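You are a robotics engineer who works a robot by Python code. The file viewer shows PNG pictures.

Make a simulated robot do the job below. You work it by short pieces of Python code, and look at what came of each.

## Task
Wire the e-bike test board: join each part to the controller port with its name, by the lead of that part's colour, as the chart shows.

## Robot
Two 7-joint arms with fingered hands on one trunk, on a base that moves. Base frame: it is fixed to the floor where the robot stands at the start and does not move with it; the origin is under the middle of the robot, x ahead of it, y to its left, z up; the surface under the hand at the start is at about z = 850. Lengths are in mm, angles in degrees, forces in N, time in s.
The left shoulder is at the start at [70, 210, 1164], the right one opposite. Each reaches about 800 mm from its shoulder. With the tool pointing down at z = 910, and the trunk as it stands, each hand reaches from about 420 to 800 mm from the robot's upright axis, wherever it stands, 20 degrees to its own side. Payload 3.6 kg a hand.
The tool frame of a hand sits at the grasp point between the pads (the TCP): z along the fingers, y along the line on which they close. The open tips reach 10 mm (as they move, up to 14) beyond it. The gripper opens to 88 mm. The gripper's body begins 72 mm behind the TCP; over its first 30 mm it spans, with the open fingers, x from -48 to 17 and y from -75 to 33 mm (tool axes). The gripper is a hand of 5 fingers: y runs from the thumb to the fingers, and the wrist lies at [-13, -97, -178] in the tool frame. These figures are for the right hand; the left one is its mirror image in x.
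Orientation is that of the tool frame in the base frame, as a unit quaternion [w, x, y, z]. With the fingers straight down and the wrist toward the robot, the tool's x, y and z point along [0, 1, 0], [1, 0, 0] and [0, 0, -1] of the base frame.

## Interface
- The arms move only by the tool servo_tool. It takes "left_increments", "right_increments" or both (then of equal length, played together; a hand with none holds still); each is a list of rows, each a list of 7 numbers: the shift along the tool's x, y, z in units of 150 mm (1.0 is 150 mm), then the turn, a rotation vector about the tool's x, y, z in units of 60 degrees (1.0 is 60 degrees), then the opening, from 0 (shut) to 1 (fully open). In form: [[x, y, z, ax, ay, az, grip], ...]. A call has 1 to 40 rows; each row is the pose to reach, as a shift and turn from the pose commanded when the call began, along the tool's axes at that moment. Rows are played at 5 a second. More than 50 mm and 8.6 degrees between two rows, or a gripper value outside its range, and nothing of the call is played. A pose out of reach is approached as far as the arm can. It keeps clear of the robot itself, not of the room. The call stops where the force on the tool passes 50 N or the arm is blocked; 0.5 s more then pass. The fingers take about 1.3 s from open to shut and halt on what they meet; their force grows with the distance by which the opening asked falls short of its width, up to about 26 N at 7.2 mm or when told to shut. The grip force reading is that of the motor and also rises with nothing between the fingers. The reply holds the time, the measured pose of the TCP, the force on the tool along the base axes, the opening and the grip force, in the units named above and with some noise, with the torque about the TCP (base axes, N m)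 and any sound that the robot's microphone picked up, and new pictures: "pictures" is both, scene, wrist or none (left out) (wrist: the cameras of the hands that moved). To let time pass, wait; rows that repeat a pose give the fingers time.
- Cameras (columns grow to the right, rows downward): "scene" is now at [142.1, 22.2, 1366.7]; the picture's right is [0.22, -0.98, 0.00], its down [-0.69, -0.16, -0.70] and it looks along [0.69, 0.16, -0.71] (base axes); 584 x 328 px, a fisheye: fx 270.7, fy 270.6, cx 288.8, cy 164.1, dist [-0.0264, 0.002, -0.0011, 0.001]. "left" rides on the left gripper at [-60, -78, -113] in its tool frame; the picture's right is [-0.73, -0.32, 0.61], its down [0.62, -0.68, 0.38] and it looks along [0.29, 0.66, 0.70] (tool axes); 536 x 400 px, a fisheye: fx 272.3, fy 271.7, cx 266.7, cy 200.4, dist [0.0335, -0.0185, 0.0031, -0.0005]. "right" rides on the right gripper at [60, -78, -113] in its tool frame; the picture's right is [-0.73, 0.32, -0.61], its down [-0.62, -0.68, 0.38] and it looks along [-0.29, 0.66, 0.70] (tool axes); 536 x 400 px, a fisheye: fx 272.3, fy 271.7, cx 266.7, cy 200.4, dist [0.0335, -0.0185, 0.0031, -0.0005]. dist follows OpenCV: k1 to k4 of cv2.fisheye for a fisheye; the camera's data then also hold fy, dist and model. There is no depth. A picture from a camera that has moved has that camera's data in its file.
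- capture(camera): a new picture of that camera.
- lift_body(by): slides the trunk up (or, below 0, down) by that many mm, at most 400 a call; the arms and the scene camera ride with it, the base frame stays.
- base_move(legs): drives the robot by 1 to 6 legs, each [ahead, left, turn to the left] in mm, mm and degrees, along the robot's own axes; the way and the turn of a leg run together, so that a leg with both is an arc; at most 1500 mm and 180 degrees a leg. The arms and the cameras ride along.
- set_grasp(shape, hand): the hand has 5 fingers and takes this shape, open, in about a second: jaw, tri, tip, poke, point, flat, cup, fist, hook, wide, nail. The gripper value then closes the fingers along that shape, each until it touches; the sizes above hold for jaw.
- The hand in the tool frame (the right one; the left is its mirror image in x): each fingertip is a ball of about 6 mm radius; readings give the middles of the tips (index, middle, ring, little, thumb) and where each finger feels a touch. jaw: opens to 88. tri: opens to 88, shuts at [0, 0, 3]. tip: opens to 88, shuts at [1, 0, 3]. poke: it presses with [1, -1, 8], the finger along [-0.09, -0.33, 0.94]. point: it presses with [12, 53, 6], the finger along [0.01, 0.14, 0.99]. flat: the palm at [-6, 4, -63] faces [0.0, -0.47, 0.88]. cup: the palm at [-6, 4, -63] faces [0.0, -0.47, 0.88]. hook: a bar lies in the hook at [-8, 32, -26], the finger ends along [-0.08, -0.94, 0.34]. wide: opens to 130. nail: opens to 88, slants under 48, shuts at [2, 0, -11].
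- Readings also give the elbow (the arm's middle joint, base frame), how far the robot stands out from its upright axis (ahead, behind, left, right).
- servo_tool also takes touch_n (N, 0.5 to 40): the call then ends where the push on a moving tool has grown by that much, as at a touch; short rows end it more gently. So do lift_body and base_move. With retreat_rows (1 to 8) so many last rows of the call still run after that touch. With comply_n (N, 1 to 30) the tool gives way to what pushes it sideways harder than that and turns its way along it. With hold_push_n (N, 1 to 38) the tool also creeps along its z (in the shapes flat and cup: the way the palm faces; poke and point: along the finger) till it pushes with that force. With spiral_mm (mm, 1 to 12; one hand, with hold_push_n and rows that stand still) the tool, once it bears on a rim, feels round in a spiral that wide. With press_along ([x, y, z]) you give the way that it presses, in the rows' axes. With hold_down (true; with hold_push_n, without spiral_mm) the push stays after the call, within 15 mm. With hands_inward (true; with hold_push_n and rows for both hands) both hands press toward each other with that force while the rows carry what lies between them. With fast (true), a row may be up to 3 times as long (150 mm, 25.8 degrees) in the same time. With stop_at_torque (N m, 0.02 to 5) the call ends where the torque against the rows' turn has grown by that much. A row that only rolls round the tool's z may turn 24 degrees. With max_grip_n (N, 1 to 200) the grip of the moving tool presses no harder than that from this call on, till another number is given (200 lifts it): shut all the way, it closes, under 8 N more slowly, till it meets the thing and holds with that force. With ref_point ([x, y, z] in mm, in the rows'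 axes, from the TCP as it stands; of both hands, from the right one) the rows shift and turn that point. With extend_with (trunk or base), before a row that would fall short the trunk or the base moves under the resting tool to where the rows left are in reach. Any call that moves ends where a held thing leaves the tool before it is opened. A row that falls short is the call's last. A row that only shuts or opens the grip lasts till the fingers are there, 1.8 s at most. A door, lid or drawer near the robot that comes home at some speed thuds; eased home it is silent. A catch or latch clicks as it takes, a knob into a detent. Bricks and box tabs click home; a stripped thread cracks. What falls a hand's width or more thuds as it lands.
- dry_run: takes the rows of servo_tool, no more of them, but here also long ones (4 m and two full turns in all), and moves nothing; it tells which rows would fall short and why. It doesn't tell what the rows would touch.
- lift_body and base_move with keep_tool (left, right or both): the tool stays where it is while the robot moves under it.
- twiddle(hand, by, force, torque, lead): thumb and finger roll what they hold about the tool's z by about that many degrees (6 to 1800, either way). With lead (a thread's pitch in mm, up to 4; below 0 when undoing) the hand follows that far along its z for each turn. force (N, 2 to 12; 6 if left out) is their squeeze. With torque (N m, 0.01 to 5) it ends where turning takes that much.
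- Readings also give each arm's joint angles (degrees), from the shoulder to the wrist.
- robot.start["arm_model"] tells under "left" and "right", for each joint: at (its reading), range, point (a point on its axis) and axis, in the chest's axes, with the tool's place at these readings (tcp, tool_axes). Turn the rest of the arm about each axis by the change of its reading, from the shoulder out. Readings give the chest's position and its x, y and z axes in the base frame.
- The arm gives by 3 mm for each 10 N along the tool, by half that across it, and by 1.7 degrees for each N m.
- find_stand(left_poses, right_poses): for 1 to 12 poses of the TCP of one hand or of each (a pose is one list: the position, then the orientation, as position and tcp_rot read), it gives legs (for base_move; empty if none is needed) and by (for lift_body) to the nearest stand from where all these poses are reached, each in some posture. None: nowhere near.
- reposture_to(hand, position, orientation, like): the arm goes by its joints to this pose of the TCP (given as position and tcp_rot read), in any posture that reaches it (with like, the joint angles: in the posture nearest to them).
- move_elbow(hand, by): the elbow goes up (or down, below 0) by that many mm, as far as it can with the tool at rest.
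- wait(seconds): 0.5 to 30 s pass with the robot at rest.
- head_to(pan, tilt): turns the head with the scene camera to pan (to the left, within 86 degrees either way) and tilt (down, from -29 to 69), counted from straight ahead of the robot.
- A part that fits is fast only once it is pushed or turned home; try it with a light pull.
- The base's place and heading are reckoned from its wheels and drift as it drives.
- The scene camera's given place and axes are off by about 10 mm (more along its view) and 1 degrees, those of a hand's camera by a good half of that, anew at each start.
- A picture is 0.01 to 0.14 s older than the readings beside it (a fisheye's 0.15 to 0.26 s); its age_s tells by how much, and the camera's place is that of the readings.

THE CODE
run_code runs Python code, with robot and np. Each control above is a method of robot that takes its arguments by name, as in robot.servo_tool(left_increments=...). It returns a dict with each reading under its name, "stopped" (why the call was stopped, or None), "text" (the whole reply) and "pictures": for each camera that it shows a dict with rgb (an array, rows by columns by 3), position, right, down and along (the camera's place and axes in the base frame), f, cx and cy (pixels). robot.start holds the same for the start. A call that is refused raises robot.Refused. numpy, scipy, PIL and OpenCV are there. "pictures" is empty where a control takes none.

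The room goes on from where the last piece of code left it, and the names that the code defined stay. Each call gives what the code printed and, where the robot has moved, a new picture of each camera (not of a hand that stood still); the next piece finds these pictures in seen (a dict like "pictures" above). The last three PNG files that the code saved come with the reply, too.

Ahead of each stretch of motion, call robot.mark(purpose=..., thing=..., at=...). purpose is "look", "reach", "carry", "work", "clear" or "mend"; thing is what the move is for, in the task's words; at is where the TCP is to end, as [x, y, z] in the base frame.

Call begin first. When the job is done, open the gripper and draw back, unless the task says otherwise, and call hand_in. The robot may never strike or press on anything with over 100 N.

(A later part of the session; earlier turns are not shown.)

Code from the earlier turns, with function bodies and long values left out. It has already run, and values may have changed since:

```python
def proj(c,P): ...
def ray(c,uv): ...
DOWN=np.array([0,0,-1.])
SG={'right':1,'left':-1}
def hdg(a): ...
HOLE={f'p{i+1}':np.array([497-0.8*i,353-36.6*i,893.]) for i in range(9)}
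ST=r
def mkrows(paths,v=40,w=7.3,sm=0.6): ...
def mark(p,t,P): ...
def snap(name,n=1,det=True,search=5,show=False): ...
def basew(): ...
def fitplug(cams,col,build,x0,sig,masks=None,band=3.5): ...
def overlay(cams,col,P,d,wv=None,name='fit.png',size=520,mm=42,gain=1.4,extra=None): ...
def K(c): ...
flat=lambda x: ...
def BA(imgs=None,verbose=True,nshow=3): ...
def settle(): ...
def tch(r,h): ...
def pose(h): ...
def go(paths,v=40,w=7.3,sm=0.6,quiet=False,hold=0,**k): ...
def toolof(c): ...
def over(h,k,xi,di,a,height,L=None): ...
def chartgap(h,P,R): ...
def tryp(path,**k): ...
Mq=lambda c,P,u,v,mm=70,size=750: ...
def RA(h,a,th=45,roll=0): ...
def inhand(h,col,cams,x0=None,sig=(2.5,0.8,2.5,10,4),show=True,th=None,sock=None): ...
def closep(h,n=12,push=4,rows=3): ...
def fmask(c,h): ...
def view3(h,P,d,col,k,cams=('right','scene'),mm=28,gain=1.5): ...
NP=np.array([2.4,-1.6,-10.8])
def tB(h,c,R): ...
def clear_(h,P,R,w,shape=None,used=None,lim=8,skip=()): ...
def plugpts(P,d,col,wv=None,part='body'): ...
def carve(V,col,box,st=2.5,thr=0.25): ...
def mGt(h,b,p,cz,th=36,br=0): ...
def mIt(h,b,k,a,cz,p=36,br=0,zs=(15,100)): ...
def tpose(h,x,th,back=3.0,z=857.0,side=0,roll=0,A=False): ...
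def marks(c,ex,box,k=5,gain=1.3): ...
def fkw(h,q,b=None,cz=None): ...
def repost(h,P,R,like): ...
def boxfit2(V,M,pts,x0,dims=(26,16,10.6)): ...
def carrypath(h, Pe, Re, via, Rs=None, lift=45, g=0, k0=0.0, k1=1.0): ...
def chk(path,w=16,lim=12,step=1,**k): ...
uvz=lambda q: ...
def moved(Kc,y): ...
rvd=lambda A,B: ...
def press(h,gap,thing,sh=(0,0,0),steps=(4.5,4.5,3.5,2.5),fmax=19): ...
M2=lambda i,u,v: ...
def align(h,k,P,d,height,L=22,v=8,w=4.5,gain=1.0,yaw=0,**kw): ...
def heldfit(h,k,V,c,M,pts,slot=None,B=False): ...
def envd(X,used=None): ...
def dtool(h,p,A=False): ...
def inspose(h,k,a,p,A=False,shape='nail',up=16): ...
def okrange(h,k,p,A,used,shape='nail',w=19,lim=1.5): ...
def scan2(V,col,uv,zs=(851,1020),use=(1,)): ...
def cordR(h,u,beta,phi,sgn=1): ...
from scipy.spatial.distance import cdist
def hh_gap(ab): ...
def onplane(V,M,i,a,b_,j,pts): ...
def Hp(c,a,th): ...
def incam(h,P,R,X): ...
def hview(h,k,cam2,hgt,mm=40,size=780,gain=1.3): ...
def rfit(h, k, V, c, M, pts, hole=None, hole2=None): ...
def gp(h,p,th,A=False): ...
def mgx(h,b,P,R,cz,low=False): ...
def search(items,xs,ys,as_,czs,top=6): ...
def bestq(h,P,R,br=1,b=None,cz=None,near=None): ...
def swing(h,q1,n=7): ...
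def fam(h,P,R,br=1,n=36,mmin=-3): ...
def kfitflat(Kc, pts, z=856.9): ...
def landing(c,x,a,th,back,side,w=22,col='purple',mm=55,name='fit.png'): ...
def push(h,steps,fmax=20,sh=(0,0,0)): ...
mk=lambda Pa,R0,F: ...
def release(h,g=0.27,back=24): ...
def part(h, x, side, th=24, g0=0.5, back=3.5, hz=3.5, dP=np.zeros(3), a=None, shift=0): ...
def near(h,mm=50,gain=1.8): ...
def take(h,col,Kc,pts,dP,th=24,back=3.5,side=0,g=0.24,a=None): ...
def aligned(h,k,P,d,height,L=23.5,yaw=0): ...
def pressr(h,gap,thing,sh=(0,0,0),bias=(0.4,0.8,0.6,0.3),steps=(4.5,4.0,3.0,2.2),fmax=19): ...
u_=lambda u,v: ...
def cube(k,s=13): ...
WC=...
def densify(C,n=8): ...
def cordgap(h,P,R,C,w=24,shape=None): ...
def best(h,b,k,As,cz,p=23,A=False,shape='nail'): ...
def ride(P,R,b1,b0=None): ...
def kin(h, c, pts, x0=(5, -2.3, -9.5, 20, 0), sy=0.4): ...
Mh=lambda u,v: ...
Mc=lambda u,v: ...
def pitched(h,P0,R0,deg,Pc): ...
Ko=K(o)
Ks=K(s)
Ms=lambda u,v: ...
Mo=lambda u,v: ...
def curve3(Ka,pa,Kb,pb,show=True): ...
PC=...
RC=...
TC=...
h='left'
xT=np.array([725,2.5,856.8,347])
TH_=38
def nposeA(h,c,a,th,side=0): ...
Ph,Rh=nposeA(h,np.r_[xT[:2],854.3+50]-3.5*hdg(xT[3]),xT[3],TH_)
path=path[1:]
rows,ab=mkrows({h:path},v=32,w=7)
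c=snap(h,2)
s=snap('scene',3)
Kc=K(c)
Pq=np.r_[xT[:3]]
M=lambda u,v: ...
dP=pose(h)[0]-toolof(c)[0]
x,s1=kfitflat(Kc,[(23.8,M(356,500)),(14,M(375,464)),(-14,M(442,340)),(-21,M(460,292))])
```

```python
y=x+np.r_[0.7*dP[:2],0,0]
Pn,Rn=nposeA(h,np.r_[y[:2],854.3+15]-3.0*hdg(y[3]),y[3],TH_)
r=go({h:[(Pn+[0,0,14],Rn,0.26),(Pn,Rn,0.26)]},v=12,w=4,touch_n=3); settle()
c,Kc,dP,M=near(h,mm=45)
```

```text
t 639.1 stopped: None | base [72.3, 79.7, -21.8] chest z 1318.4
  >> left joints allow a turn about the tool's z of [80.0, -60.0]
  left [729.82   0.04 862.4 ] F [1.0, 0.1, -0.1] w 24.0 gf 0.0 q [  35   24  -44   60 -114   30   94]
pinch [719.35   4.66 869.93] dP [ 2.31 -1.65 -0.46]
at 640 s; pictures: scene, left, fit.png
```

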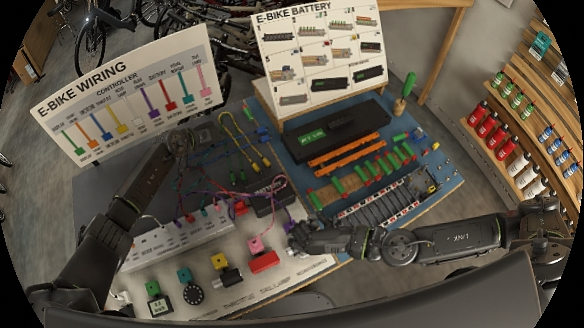

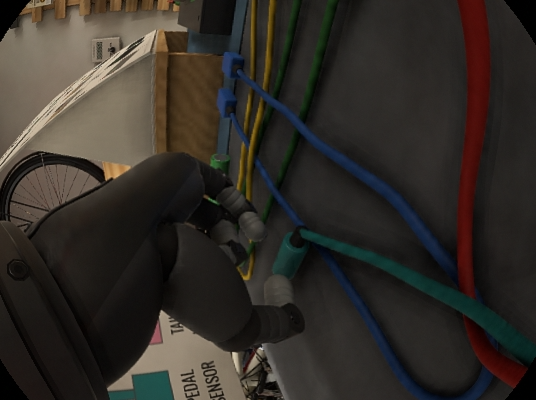

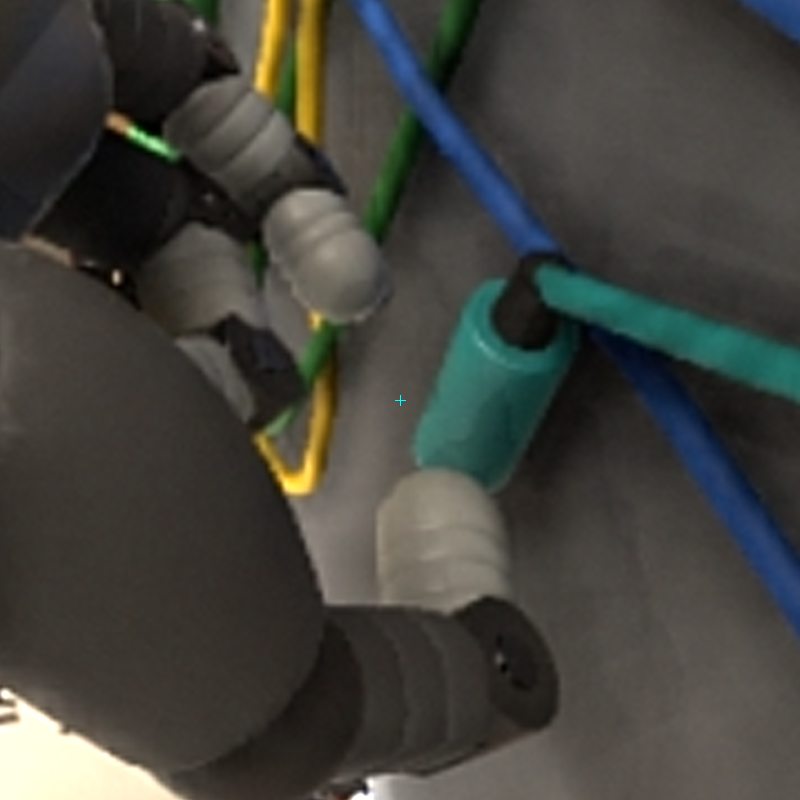

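```python
x2,e=fitplug([Kc],'teal',flat,np.array([x[0],x[1],856.8,x[3]]),(3,3,0.01,6),masks=[fmask(c,h)]); print(x2,e)
x3,s1=kfitflat(Kc,[(14,M(462,452)),(-14,M(527,325)),(-21,M(548,275))]); print(x3,s1)
y=(x+x2+x3)/3+np.r_[0.7*dP[:2],0,0]; y[3]=(x[3]+x2[3]%360)/2; print(y)
Pg,Rg_=nposeA(h,np.r_[y[:2],854.3]-3.5*hdg(y[3]),y[3],TH_); print(Pg-pose(h)[0])
overlay([Kc],'teal',*flat(x2),mm=30,size=500,gain=1.8)
```

```text
[724.53   2.12 856.8  350.63] 0.3357295289838296
[722.59   3.22 856.8  350.84] 1.0183164552293789
[725.34   2.02 856.8  351.53]
[  0.16  -0.61 -15.19]
at 640 s; pictures: fit.png
```

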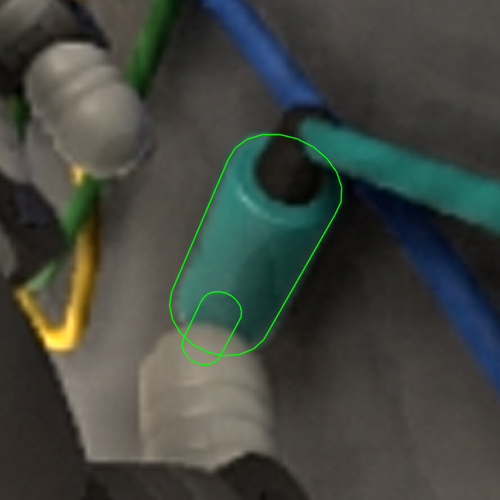

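```python
r=go({h:[(Pg+[0,0,7],Rg_,0.25),(Pg,Rg_,0.25)]},v=4.5,sm=0.3,touch_n=2.5,quiet=True); print('pinch z %.1f'%(pose(h)[0]+Rg_@(NP*[SG[h],1,1]))[2],r[h+'_force'],r.get(h+'_touch'))
r=closep(h,n=16,push=3.5,rows=2); settle(); tch(ST,h)
c=snap(h,2); s=snap('scene',4); BA(verbose=False); Kc=K(c); Pt,Rt=toolof(c)
F2=np.array([ST[h+'_fingertips'][0],ST[h+'_fingertips'][4]]); pc=F2.mean(0)
xi,di,B_,e=inhand(h,'teal',[c],x0=[pc[0]+2.7,pc[1]+0.3,pc[2]+2.1,180-TH_,0],sig=(2,0.02,2,0.3,3),show=False); print(xi,di,'pc',pc,'along',(xi[:3]-pc)@di,'out',(xi[:3]-pc)@(Rt.T@DOWN))
overlay([Kc,K(s)],'teal',*B_,mm=35,gain=1.8,size=600)
```

```text
t 641.3 stopped: stopped in row 5 (left hand): the force on the tool changed by as much as was asked; the commanded pose now lies on the row's line, as far along as the tool got | base [72.3, 79.7, -21.8] chest z 1318.4
  >> left_touch [None, None, None, None, [-5.7, -14.2, -5.0]]
  >> left joints allow a turn about the tool's z of [70.0, -70.0]
  >> stopped in row 5 (left hand) the force on the tool changed by as much as was asked; the commanded pose now lies on the row's line, as far along as the tool got
  left [730.5  -0.1 849.9] F [-0.1, -0.3, 0.4] w 23.2 gf 0.0 q [  35   23  -43   56 -109   29   88]
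pinch z 856.9 [-0.1, -0.3, 0.4] [None, None, None, None, [-5.7, -14.2, -5.0]]
   w 10.1 gf 16.2 tips [-2.5, 10.2, -10.8] [-2.6, -10.9, -12.9] touch [[-2.2, 5.6, -7.9], None, None, None, [-1.0, -7.5, -10.4]]
   F [1.2, -0.7, 2.6] None [731.12  -2.   849.  ] t 642.9
   w 8.2 gf 15.9 tips [-2.5, 9.5, -10.9] [-1.8, -10.3, -12.9] touch [[-1.7, 5.8, -10.1], None, None, None, [-0.5, -7.0, -11.9]]
[ -0.22  -0.09 -11.59 141.66   6.31] [0.78 0.11 0.62] pc [ -2.15  -0.4  -11.9 ] along 1.7301871242131153 out -0.942480925450951
at 644 s; pictures: scene, left, fit.png
```

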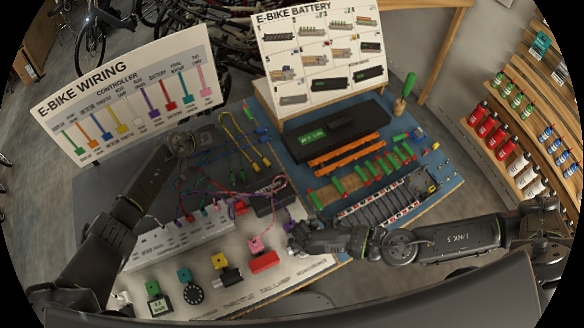

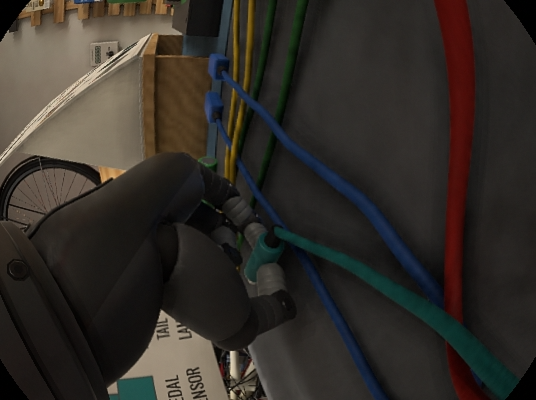

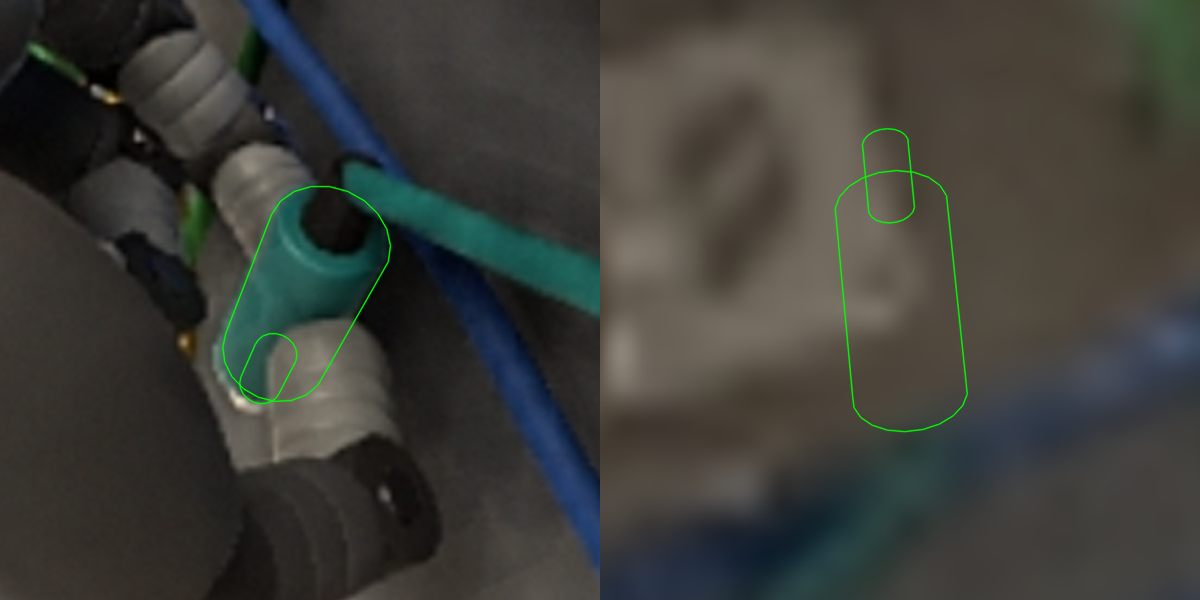

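```python
k='teal'; xi=np.array([0.3,-0.3,-10.8,142,0]); di=dtool(h,38,True); print(di)
for a in (-120,-110,-100,-90):
    Pe,Re=over(h,k,xi,di,a,14); Pf,_=over(h,k,xi,di,a,-12)
    print(a,'m',round(mgx(h,basew(),Pe,Re,1319,True)),round(mgx(h,basew(),Pf,Re,1319,True)),clear_(h,Pf,Re,8,lim=14),'cam',np.round(Pf+Re@[-60,-78,-113]))
Pe,Re=over(h,k,xi,di,-105,14)
path,a_=carrypath(h,Pe,Re,[[680,60,985],[560,150,1025],[430,200,1005],Pe+[6,0,30]],lift=65,k0=0.05,k1=0.9); print(a_)
rows,ab=mkrows({h:path},v=26,w=6)
for P,R in ab[h]: print(np.round(P),round(mgx(h,basew(),P,R,1319,True)),cordgap(h,P,R,PC,8),cordgap(h,P,R,WC,8),round(chartgap(h,P,R)),clear_(h,P,R,8,lim=20)[:2])
tryp({h:path},v=26,w=6); print(hh_gap({'left':ab['left'],'right':[pose('right')]*len(ab['left'])}))
```

```text
[0.79 0.   0.62]
-120 m 27 32 [(-0.0, 'ctrl', 'palm2'), (5.0, 'Steal', 'ring2'), (13.2, 'board', 'lit')] cam [ 330.  287. 1007.]
-110 m 24 29 [(6.2, 'Steal', 'ring2'), (9.0, 'ctrl', 'palm2'), (13.2, 'board', 'lit')] cam [ 317.  278. 1007.]
-100 m 21 26 [(7.4, 'Steal', 'mid2'), (12.3, 'Sgreen', 'palm2'), (13.2, 'board', 'lit')] cam [ 306.  267. 1007.]
-90 m 18 24 [(7.5, 'Steal', 'mid2'), (7.9, 'Sgreen', 'palm2'), (13.2, 'board', 'lit')] cam [ 298.  254. 1007.]
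116.27117495518542
[731.  -1. 851.] 45 (74, 'cam') (133, 'wrist') 154 [(1.1, 'mat', 'th1')]
[731.  -1. 863.] 49 (72, 'cam') (137, 'wrist') 154 [(13.8, 'mat', 'th1')]
[731.  -1. 887.] 54 (72, 'cam') (138, 'cam') 156 []
[728.   2. 911.] 60 (74, 'cam') (134, 'cam') 159 []
[719.  13. 930.] 59 (70, 'cam') (123, 'cam') 168 []
[707.  27. 947.] 59 (69, 'cam') (112, 'cam') 178 []
[696.  41. 963.] 54 (74, 'cam') (106, 'cam') 187 []
[685.  53. 977.] 50 (83, 'cam') (105, 'cam') 195 []
[671.  66. 987.] 45 (91, 'cam') (105, 'cam') 206 []
[655.  79. 993.] 41 (97, 'cam') (105, 'cam') 220 []
[638.  92. 999.] 37 (99, 'th2') (107, 'cam') 234 []
[ 621.  105. 1005.] 33 (88, 'th2') (111, 'cam') 249 []
[ 603.  117. 1011.] 29 (81, 'th2') (102, 'th3') 264 []
[ 586.  130. 1016.] 26 (76, 'th2') (89, 'th2') 280 []
[ 569.  143. 1021.] 23 (76, 'th2') (78, 'th2') 296 []
[ 550.  153. 1023.] 20 (75, 'th1') (69, 'th2') 313 []
[ 531.  161. 1020.] 17 (73, 'th1') (63, 'th2') 332 []
[ 510.  169. 1017.] 15 (73, 'idx1') (62, 'th2') 352 []
[ 490.  177. 1014.] 13 (76, 'idx1') (59, 'lit') 372 []
[ 469.  185. 1011.] 12 (81, 'idx1') (51, 'lit') 392 []
[ 449.  193. 1008.] 10 (86, 'idx2') (54, 'lit') 413 []
[ 430.  199. 1001.] 10 (90, 'idx2') (62, 'lit') 433 []
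[415. 201. 987.] 11 (89, 'idx2') (67, 'ring') 449 []
[400. 201. 970.] 13 (88, 'idx3') (73, 'idx3') 464 []
[385. 202. 951.] 16 (90, 'idx3') (71, 'wrist') 479 []
[376. 202. 930.] 20 (93, 'idx3') (62, 'wrist') 487 []
[374. 202. 918.] 22 (95, 'idx3') (57, 'wrist') 489 []
[373. 202. 916.] 22 (95, 'idx3') (57, 'wrist') 489 []
28 rows every row is in reach
[313, 314, 310, 307, 302, 297, 295, 295, 293, 290, 288, 288, 291, 294, 299, 293, 285, 278, 272, 267, 264, 260, 256, 252, 250, 252, 254, 255]
at 644 s; pictures: scene
```

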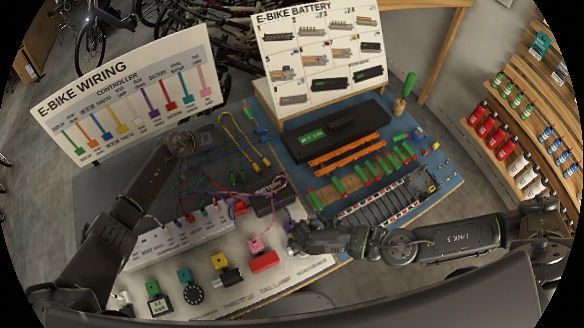

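```python
mark('carry','teal lead to the pedal sensor socket',Pe)
i=next(i for i,p in enumerate(path) if p[0][0]<500); pa,pb=path[:i+1],path[i+1:]; print([np.round(p[0]) for p in path],i)
r=go({h:pa},v=26,w=6); tch(r,h); settle(); print(ST['left_mean force'] if 'left_mean force' in ST else ST['left_force'])
c=snap(h,2); s=snap('scene',4); o=snap('right',3); BA(verbose=False); Kc=K(c); Pt,Rt=toolof(c)
overlay([Kc,K(o)],'teal',Pt+Rt@xi[:3],Rt@di,mm=35,gain=1.7,size=600); overlay([K(o),K(s)],None,np.array([540,140,940.]),DOWN,mm=150,gain=1.6,size=750,name='a.png')
```

```text
[array([731.,  -1., 914.]), array([700.,  35., 957.]), array([680.,  60., 985.]), array([664.,  72., 990.]), array([ 614.,  109., 1007.]), array([ 565.,  146., 1023.]), array([ 560.,  150., 1025.]), array([ 507.,  170., 1017.]), array([ 448.,  193., 1008.]), array([ 430.,  200., 1005.]), array([401., 201., 972.]), array([379., 202., 946.]), array([373., 202., 916.])] 8
t 648.8 stopped: None | base [72.3, 79.7, -21.8] chest z 1319.3
  >> left_touch [[-1.7, 4.9, -10.9], None, None, None, [-0.9, -7.3, -11.5]]
  >> left joints allow a turn about the tool's z of [260.0, 0.0]
  left [ 447.95  193.42 1008.15] F [-0.1, -0.7, -0.7] w 6.9 gf 7.6 q [ -39   22   29  133 -101   60  172]
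   w 6.9 gf 7.6 tips [-3.3, 8.2, -9.9] [-2.2, -12.2, -11.8] touch [[-1.7, 4.9, -10.9], None, None, None, [-0.9, -7.3, -11.5]]
[0.22, -0.3, -0.28]
at 649 s; pictures: scene, left, fit.png, a.png
```

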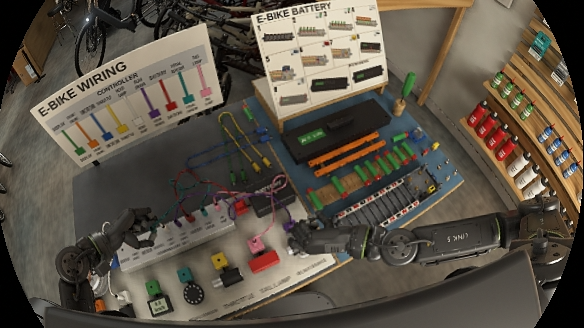

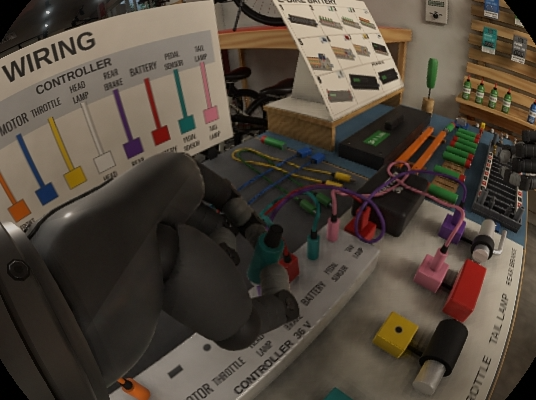

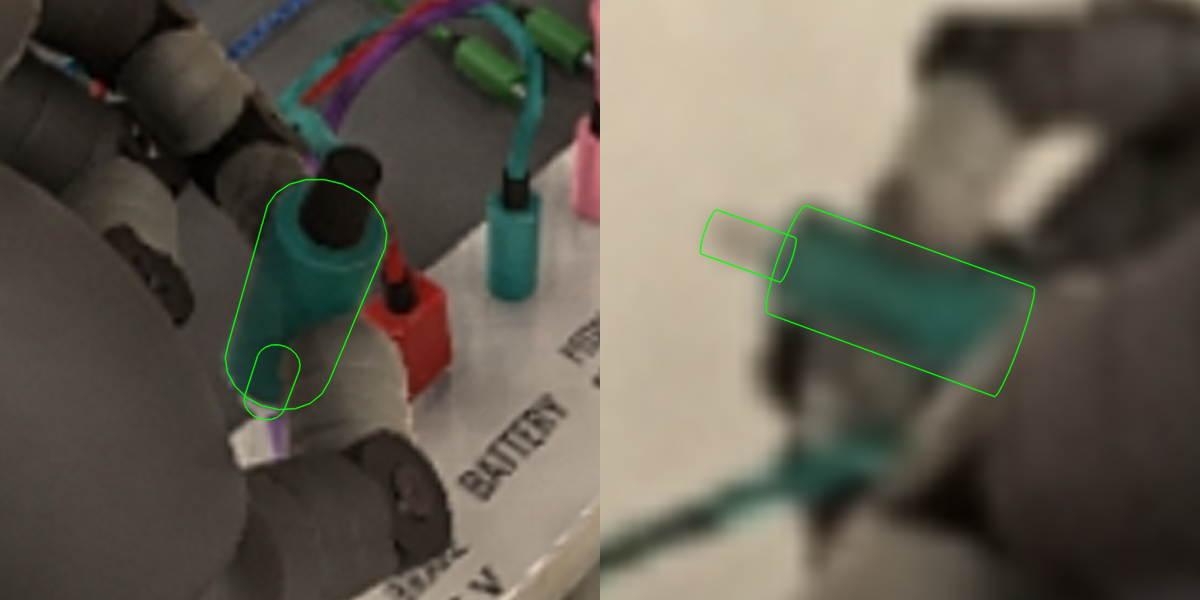

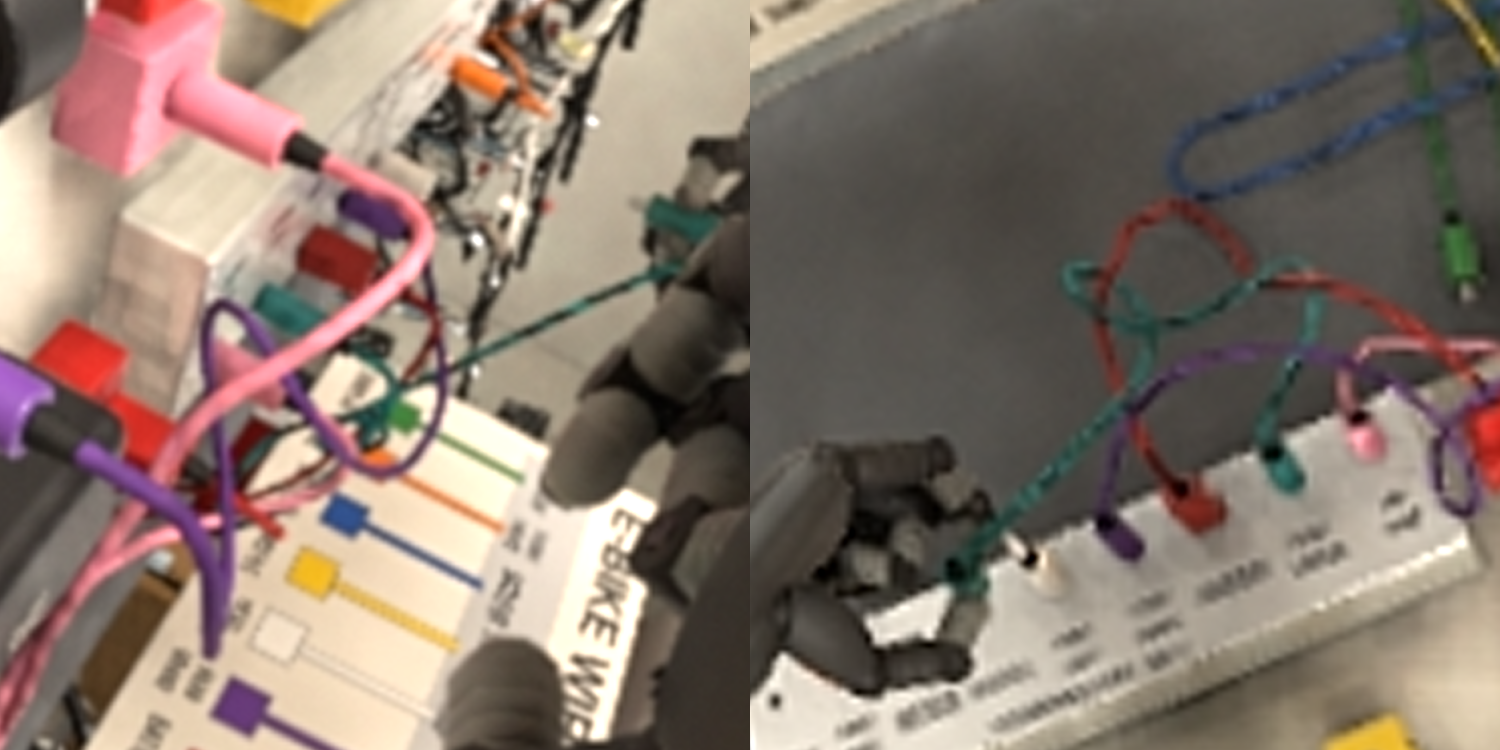

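```python
P0,R0=pose(h); print(ST['left_elbow']); fam(h,P0,R0,br=1,mmin=-2)
for a in (-105,-112):
    Pe,Re=over(h,k,xi,di,a,14); print(a); fam(h,Pe,Re,br=1,mmin=3)
    pth=[(np.array([410,200,985.]),Re,0),(Pe+[6,0,30],Re,0),(Pe,Re,0),(Pe-[0,0,27],Re,0)]; tryp({h:pth},v=22,w=6)
```

```text
[116.1, 427.3, 1085.5]
    [  85  103 -136  134   76    4   21] m 10 E [ 17 512 -16]
    [ 41  99 -97 134  88  13  12] m 10 E [ 54 516  12]
    [-11 101 -50 134  92  23  12] m 10 E [ 93 514  36]
    [-34 108 -32 134  94  32  13] m 10 E [134 505  55]
    [-45 116 -26 134  96  42  14] m 10 E [174 489  70]
    [-53 124 -24 134  99  51  16] m 10 E [214 468  79]
    [-59 133 -24 134 101  60  18] m 7 E [252 442  82]
    [-64 141 -24 134 104  69  20] m 2 E [286 412  80]
    [169  79 130 134  92  23  12] m 1 E [ 93 514  36]
    [146  72 148 134  94  32  13] m -1 E [134 505  55]
    [ -29    6   36  134 -107   80  167] m 1 E [ -58  257 -276]
    [ -34   13   32  134 -104   71  170] m 2 E [ -77  295 -258]
    [ -39   21   29  134 -101   61  172] m 0 E [ -88  333 -234]
-105
    [165  96 116 122  80  33  25] m 5 E [ 64 511 -60]
    [-61  43   7 122 -60  18 145] m 5 E [-110  422 -133]
    [-62  52   2 122 -31  11 120] m 4 E [ -84  451 -114]
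    [-62  60  -3 122  22  10  71] m 4 E [-52 475 -97]
    [-59  69 -10 122  56  16  41] m 7 E [-16 493 -82]
    [-51  77 -23 122  71  24  29] m 15 E [ 23 505 -70]
    [-15  84 -64 122  80  33  25] m 22 E [ 64 511 -60]
    [  54   82 -138  122   86   42   23] m 9 E [107 509 -54]
    [ -42   -4   34  122 -100   70  158] m 11 E [-121  202 -243]
    [-47   3  28 122 -96  61 160] m 12 E [-137  238 -227]
    [-51  11  24 122 -92  52 160] m 12 E [-146  277 -210]
    [-54  19  19 122 -87  43 160] m 12 E [-148  316 -191]
    [-57  27  15 122 -81  35 159] m 9 E [-142  353 -172]
    [-59  35  11 122 -73  26 155] m 7 E [-130  389 -152]
11 rows every row is in reach
-112
    [-58  45   8 120 -62  25 146] m 8 E [ -98  429 -137]
    [-59  54   3 120 -43  18 132] m 7 E [ -73  457 -117]
    [-59  62  -2 120 -10  14 102] m 7 E [-42 479 -98]
    [-57  70  -9 120  29  15  67] m 9 E [ -7 496 -81]
    [-49  79 -23 120  54  21  45] m 17 E [ 31 507 -67]
    [ -5  85 -72 120  68  29  35] m 24 E [ 72 512 -55]
    [ -39   -2   34  120 -100   77  157] m 4 E [-108  215 -253]
    [-44   5  29 120 -95  68 158] m 13 E [-124  251 -237]
    [-48  13  24 120 -91  59 159] m 13 E [-133  288 -219]
    [-51  21  20 120 -86  50 158] m 14 E [-135  326 -200]
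    [-54  29  16 120 -80  42 157] m 12 E [-129  363 -179]
    [-56  37  12 120 -73  33 153] m 10 E [-117  397 -158]
11 rows every row is in reach
at 649 s; pictures: scene
```

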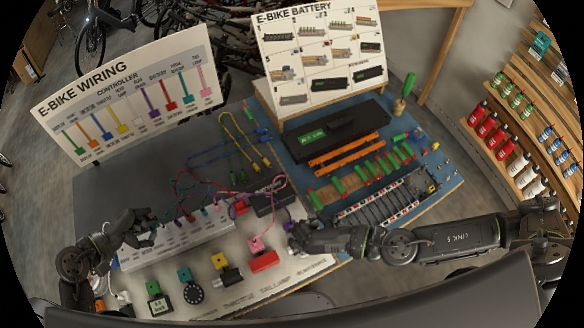

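```python
Pe,Re=over(h,k,xi,di,-108,14)
pth=[(np.array([405,200,980.]),Re,0),(Pe+[5,0,26],Re,0),(Pe,Re,0)]
if tryp({h:pth},v=20,w=6):
    r=go({h:pth},v=20,w=6); tch(r,h); settle()
    V,c,M=hview(h,k,'right',24,mm=36,gain=1.6)
```

```text
10 rows every row is in reach
t 652.4 stopped: None | base [72.3, 79.7, -21.8] chest z 1319.1
  >> left_touch [[-2.0, 4.7, -11.0], None, None, None, [-1.8, -7.5, -11.8]]
  >> left joints allow a turn about the tool's z of [290.0, -10.0]
  left [372.28 202.41 915.95] F [0.1, -0.3, 0.8] w 6.4 gf 7.1 q [-49  12  24 120 -90  55 160]
   w 6.4 gf 7.1 tips [-3.3, 8.2, -9.9] [-2.2, -11.0, -12.3] touch [[-2.0, 4.7, -11.0], None, None, None, [-1.8, -7.5, -11.8]]
[370.99 205.76 916.66] [372.52 202.67 915.61] ['yellow'] 0
at 653 s; pictures: scene, left, fit.png
```

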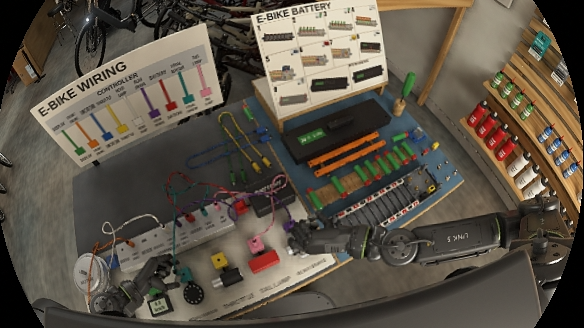

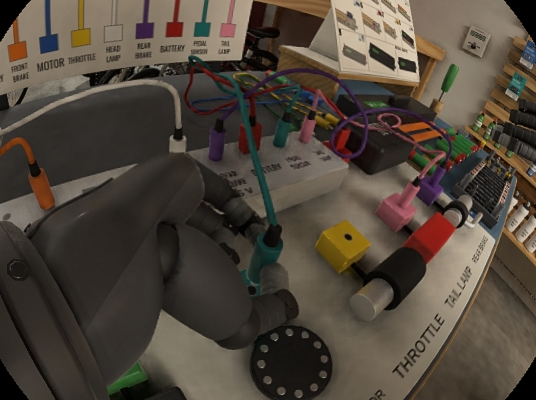

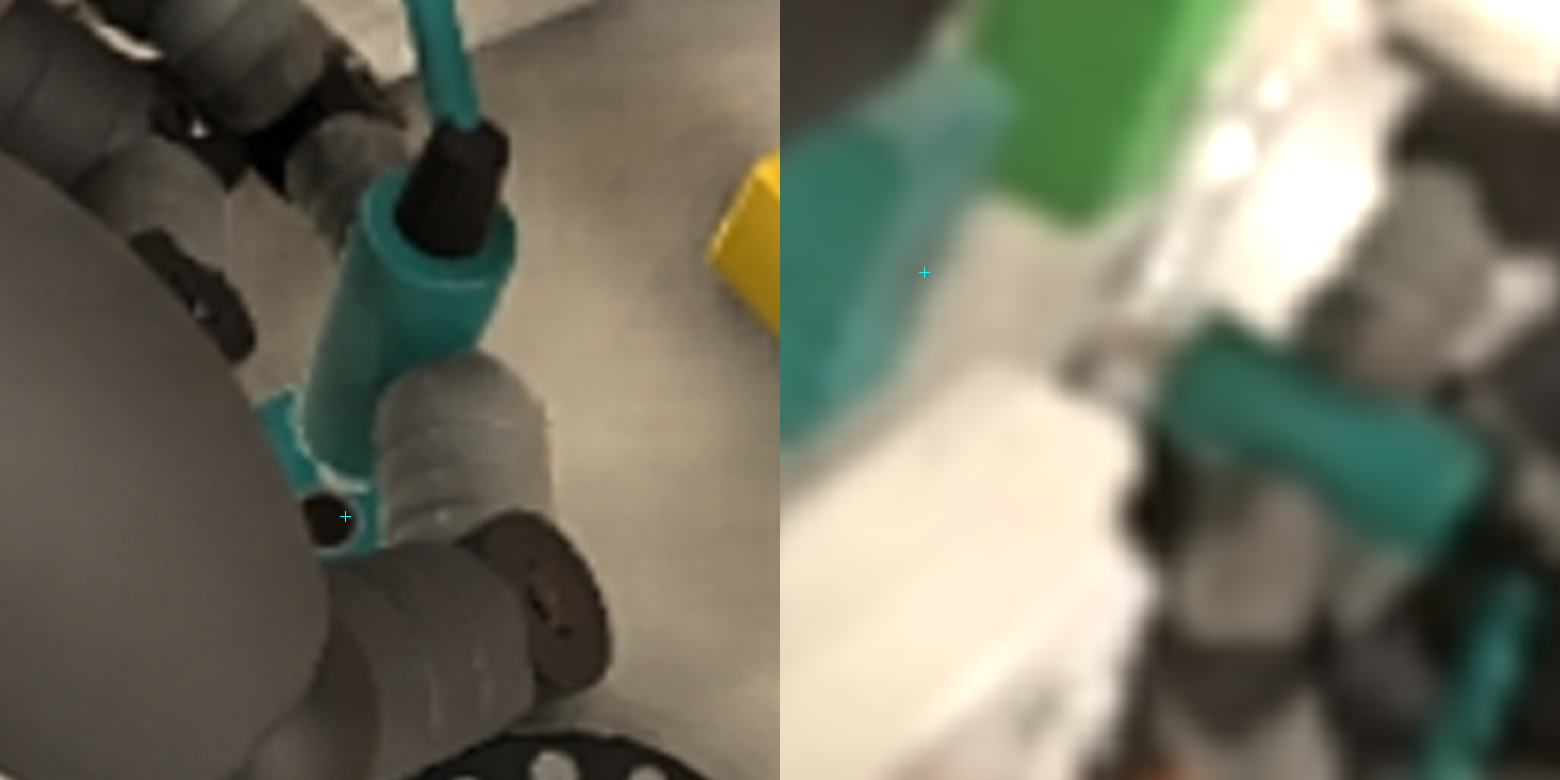

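```python
P,d=rfit(h,k,V,c,M,[(0,'r',438,227),(0,'f',358,428),(1,'e',1062,356),(1,'f',1184,390),(1,'r',1463,510)],hole=(328,519),hole2=(921,280))
overlay(V,'teal',P,d,mm=40,size=700,gain=1.7,extra=[HOLE[k]]+cube(k,15)); print(V[1]['position'])
```

```text
centre [-1.56  1.9  37.65] dir [ 0.06 -0.02 -1.  ] tip [-0.07  1.39 14.21] res 2.8 cam [ 0.31 -2.4  -1.32] pitch 38 side 4 along 1.7
[ 229.57 -169.16  965.6 ]
at 653 s; pictures: fit.png
```

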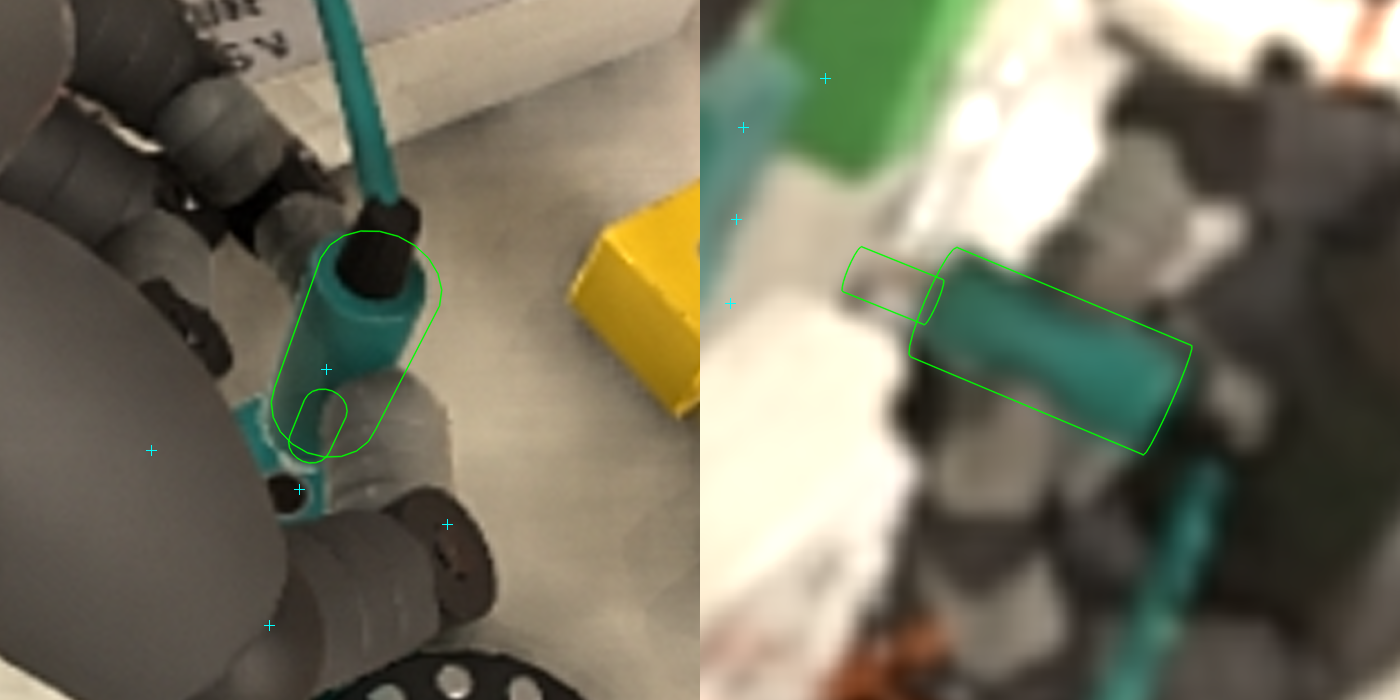

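```python
C1,d1=align(h,k,P,d,3,L=23.5,gain=0.8); settle()
V,c,M=hview(h,k,'right',12,mm=30,gain=1.6)
```

```text
None F [-0.2, 0.2, 0.3] gf 7.4
[370.8  201.76 905.47] [373.4 201.2 904.3] ['p3', 'p4', 'yellow'] 0
at 655 s; pictures: scene, left, fit.png
```

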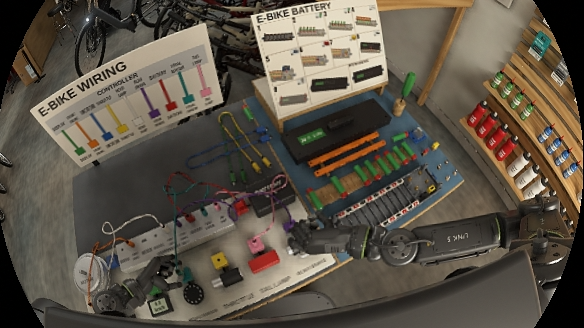

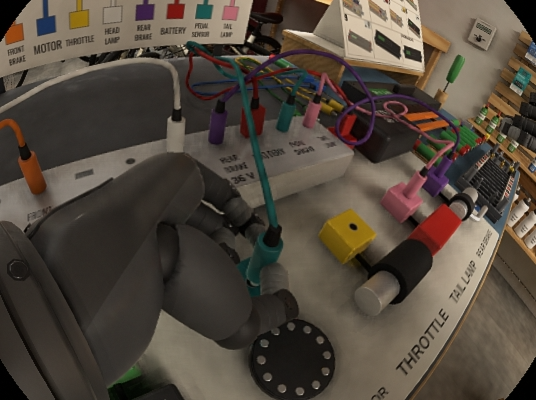

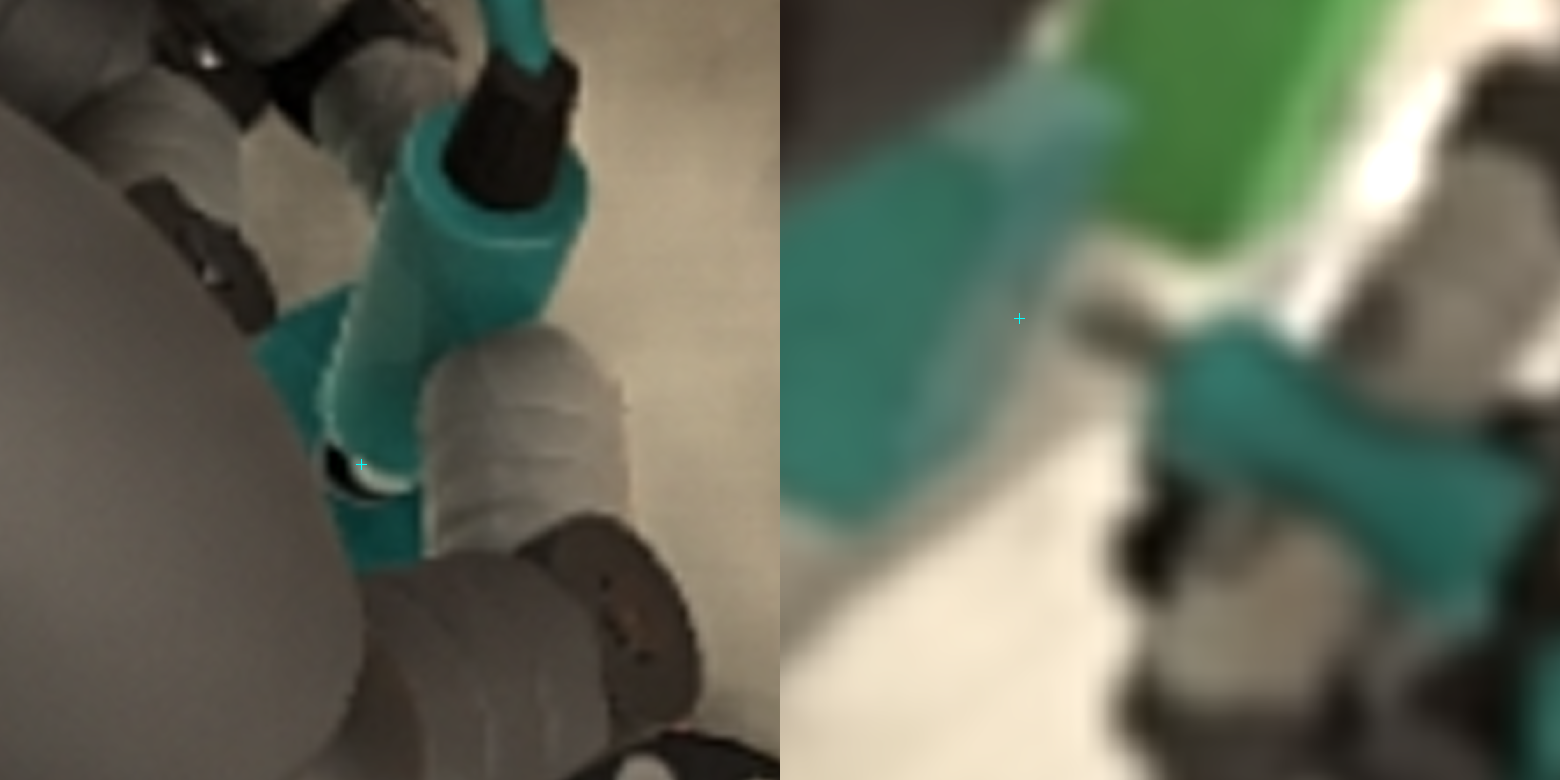

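```python
overlay([V[1]],None,HOLE[k],DOWN,mm=34,size=800,gain=1.4,extra=[HOLE[k]]+cube(k,15)+[X-[0,0,24] for X in cube(k,15)],name='a.png')
P,d=rfit(h,k,V,c,M,[(0,'r',497,165),(0,'f',392,408),(1,'e',1066,308),(1,'f',1192,372),(1,'r',1515,548)],hole=(359,465),hole2=(1003,303))
```

```text
centre [-1.22 -0.12 27.5 ] dir [-0.02  0.07 -1.  ] tip [-1.76  1.53  4.06] res 2.3 cam [ 0.32 -0.53 -0.69] pitch 35 side 1 along 1.5
at 655 s; pictures: a.png
```

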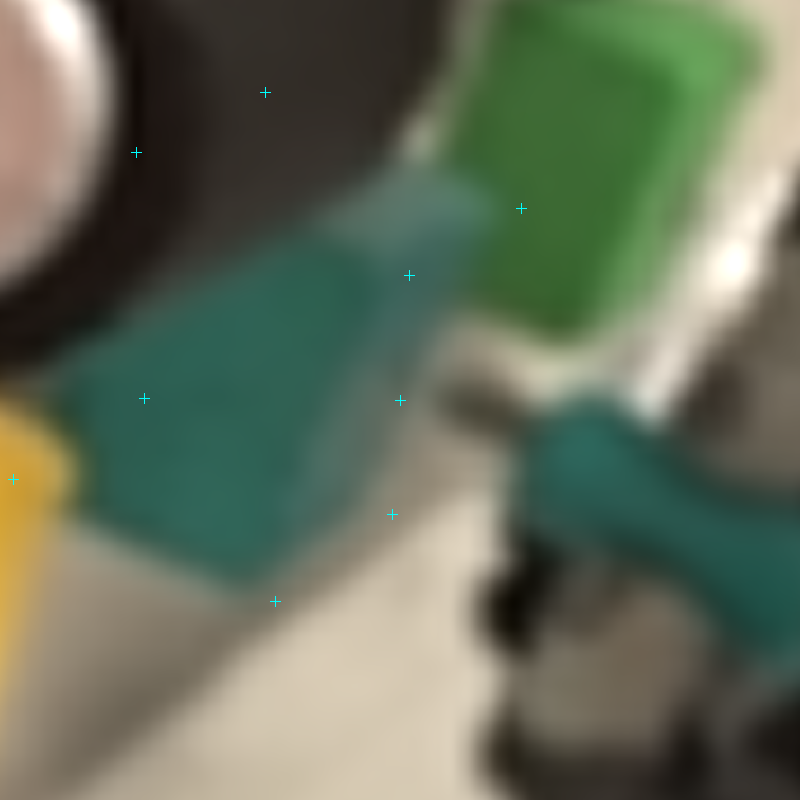

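```python
C1,d1=align(h,k,P+[-0.3,-0.2,0.4],d,2.5,L=23.5,gain=0.6); settle()
V,c,M=hview(h,k,'right',12,mm=30,gain=1.6)
```

```text
None F [0.5, -1.2, 0.0] gf 7.1
[372.74 201.47 903.72] [375.28 201.06 902.91] ['p3', 'p4', 'yellow'] 0
at 656 s; pictures: scene, fit.png
```

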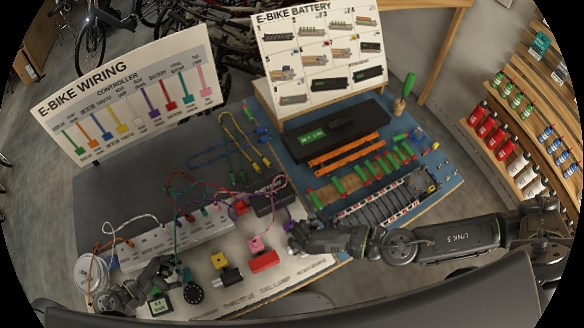

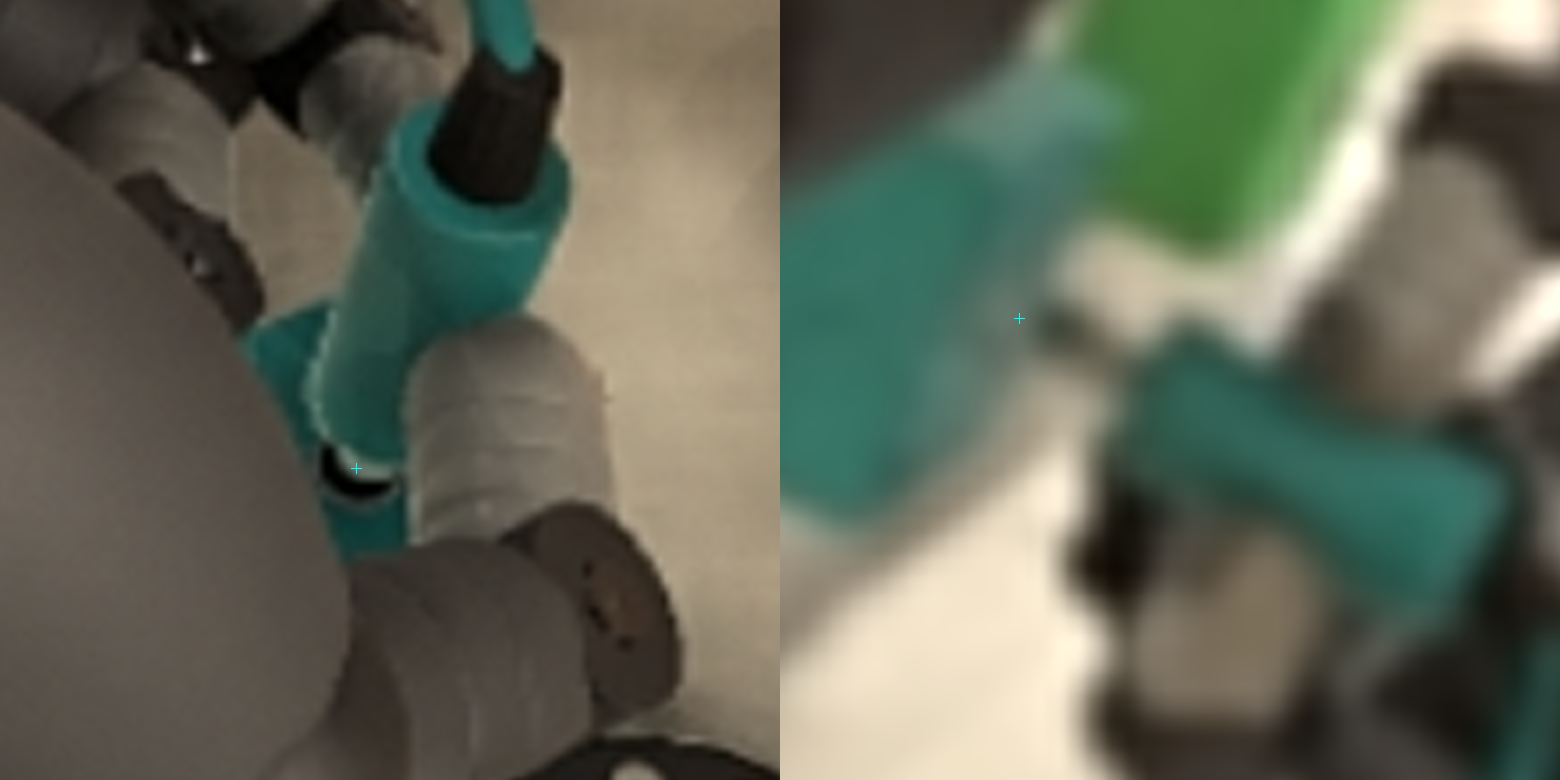

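```python
P0,R0=pose(h); print(clear_(h,P0-[0,0,15],R0,7,lim=12))
sn=pressr(h,2.8,'teal plug into the pedal sensor socket',sh=(0.2,0,0),bias=(0.2,0.4,0.3,0.2))
if sn: push(h,(2.2,),fmax=16)
V,c,M=view3(h,HOLE[k]+[0,0,14],DOWN,'teal',k,cams=('right','scene'),gain=1.6)
```

```text
[(3.8, 'Steal', 'mid2'), (7.3, 'ctrl', 'palm2'), (8.7, 'board', 'lit')]
  step 0 [374.  200.2 895.1] F [ 0.1 -0.5  3.8] w 7.5 thumb [-0.8, -10.1, -12.9]  
  step 1 [374.3 200.3 893.6] F [ 0.6 -0.4  8.1] w 7.5 thumb [-0.8, -10.1, -12.9]  
  step 2 [374.5 198.9 892.9] F [ 1.5 -2.2 11.9] w 7.3 thumb [-2.8, -9.6, -13.5]  
  step 3 [375.2 201.1 888.9] F [ 1.1 -2.6 10. ] w 7.3 thumb [-2.8, -9.6, -13.5] SNAP 
  push [374.6 200.  887.4] F [ 0.5 -3.4 13.8] w 7.3 thumb [-2.8, -9.6, -13.5]  
   w 7.3 gf 16.5 tips [-2.8, 7.8, -11.0] [-2.8, -9.6, -13.5] touch [[-3.3, 5.1, -12.4], None, None, None, [-1.8, -7.1, -13.2]]
holes [3, 0, 4]
at 663 s; pictures: scene, left, fit.png
```

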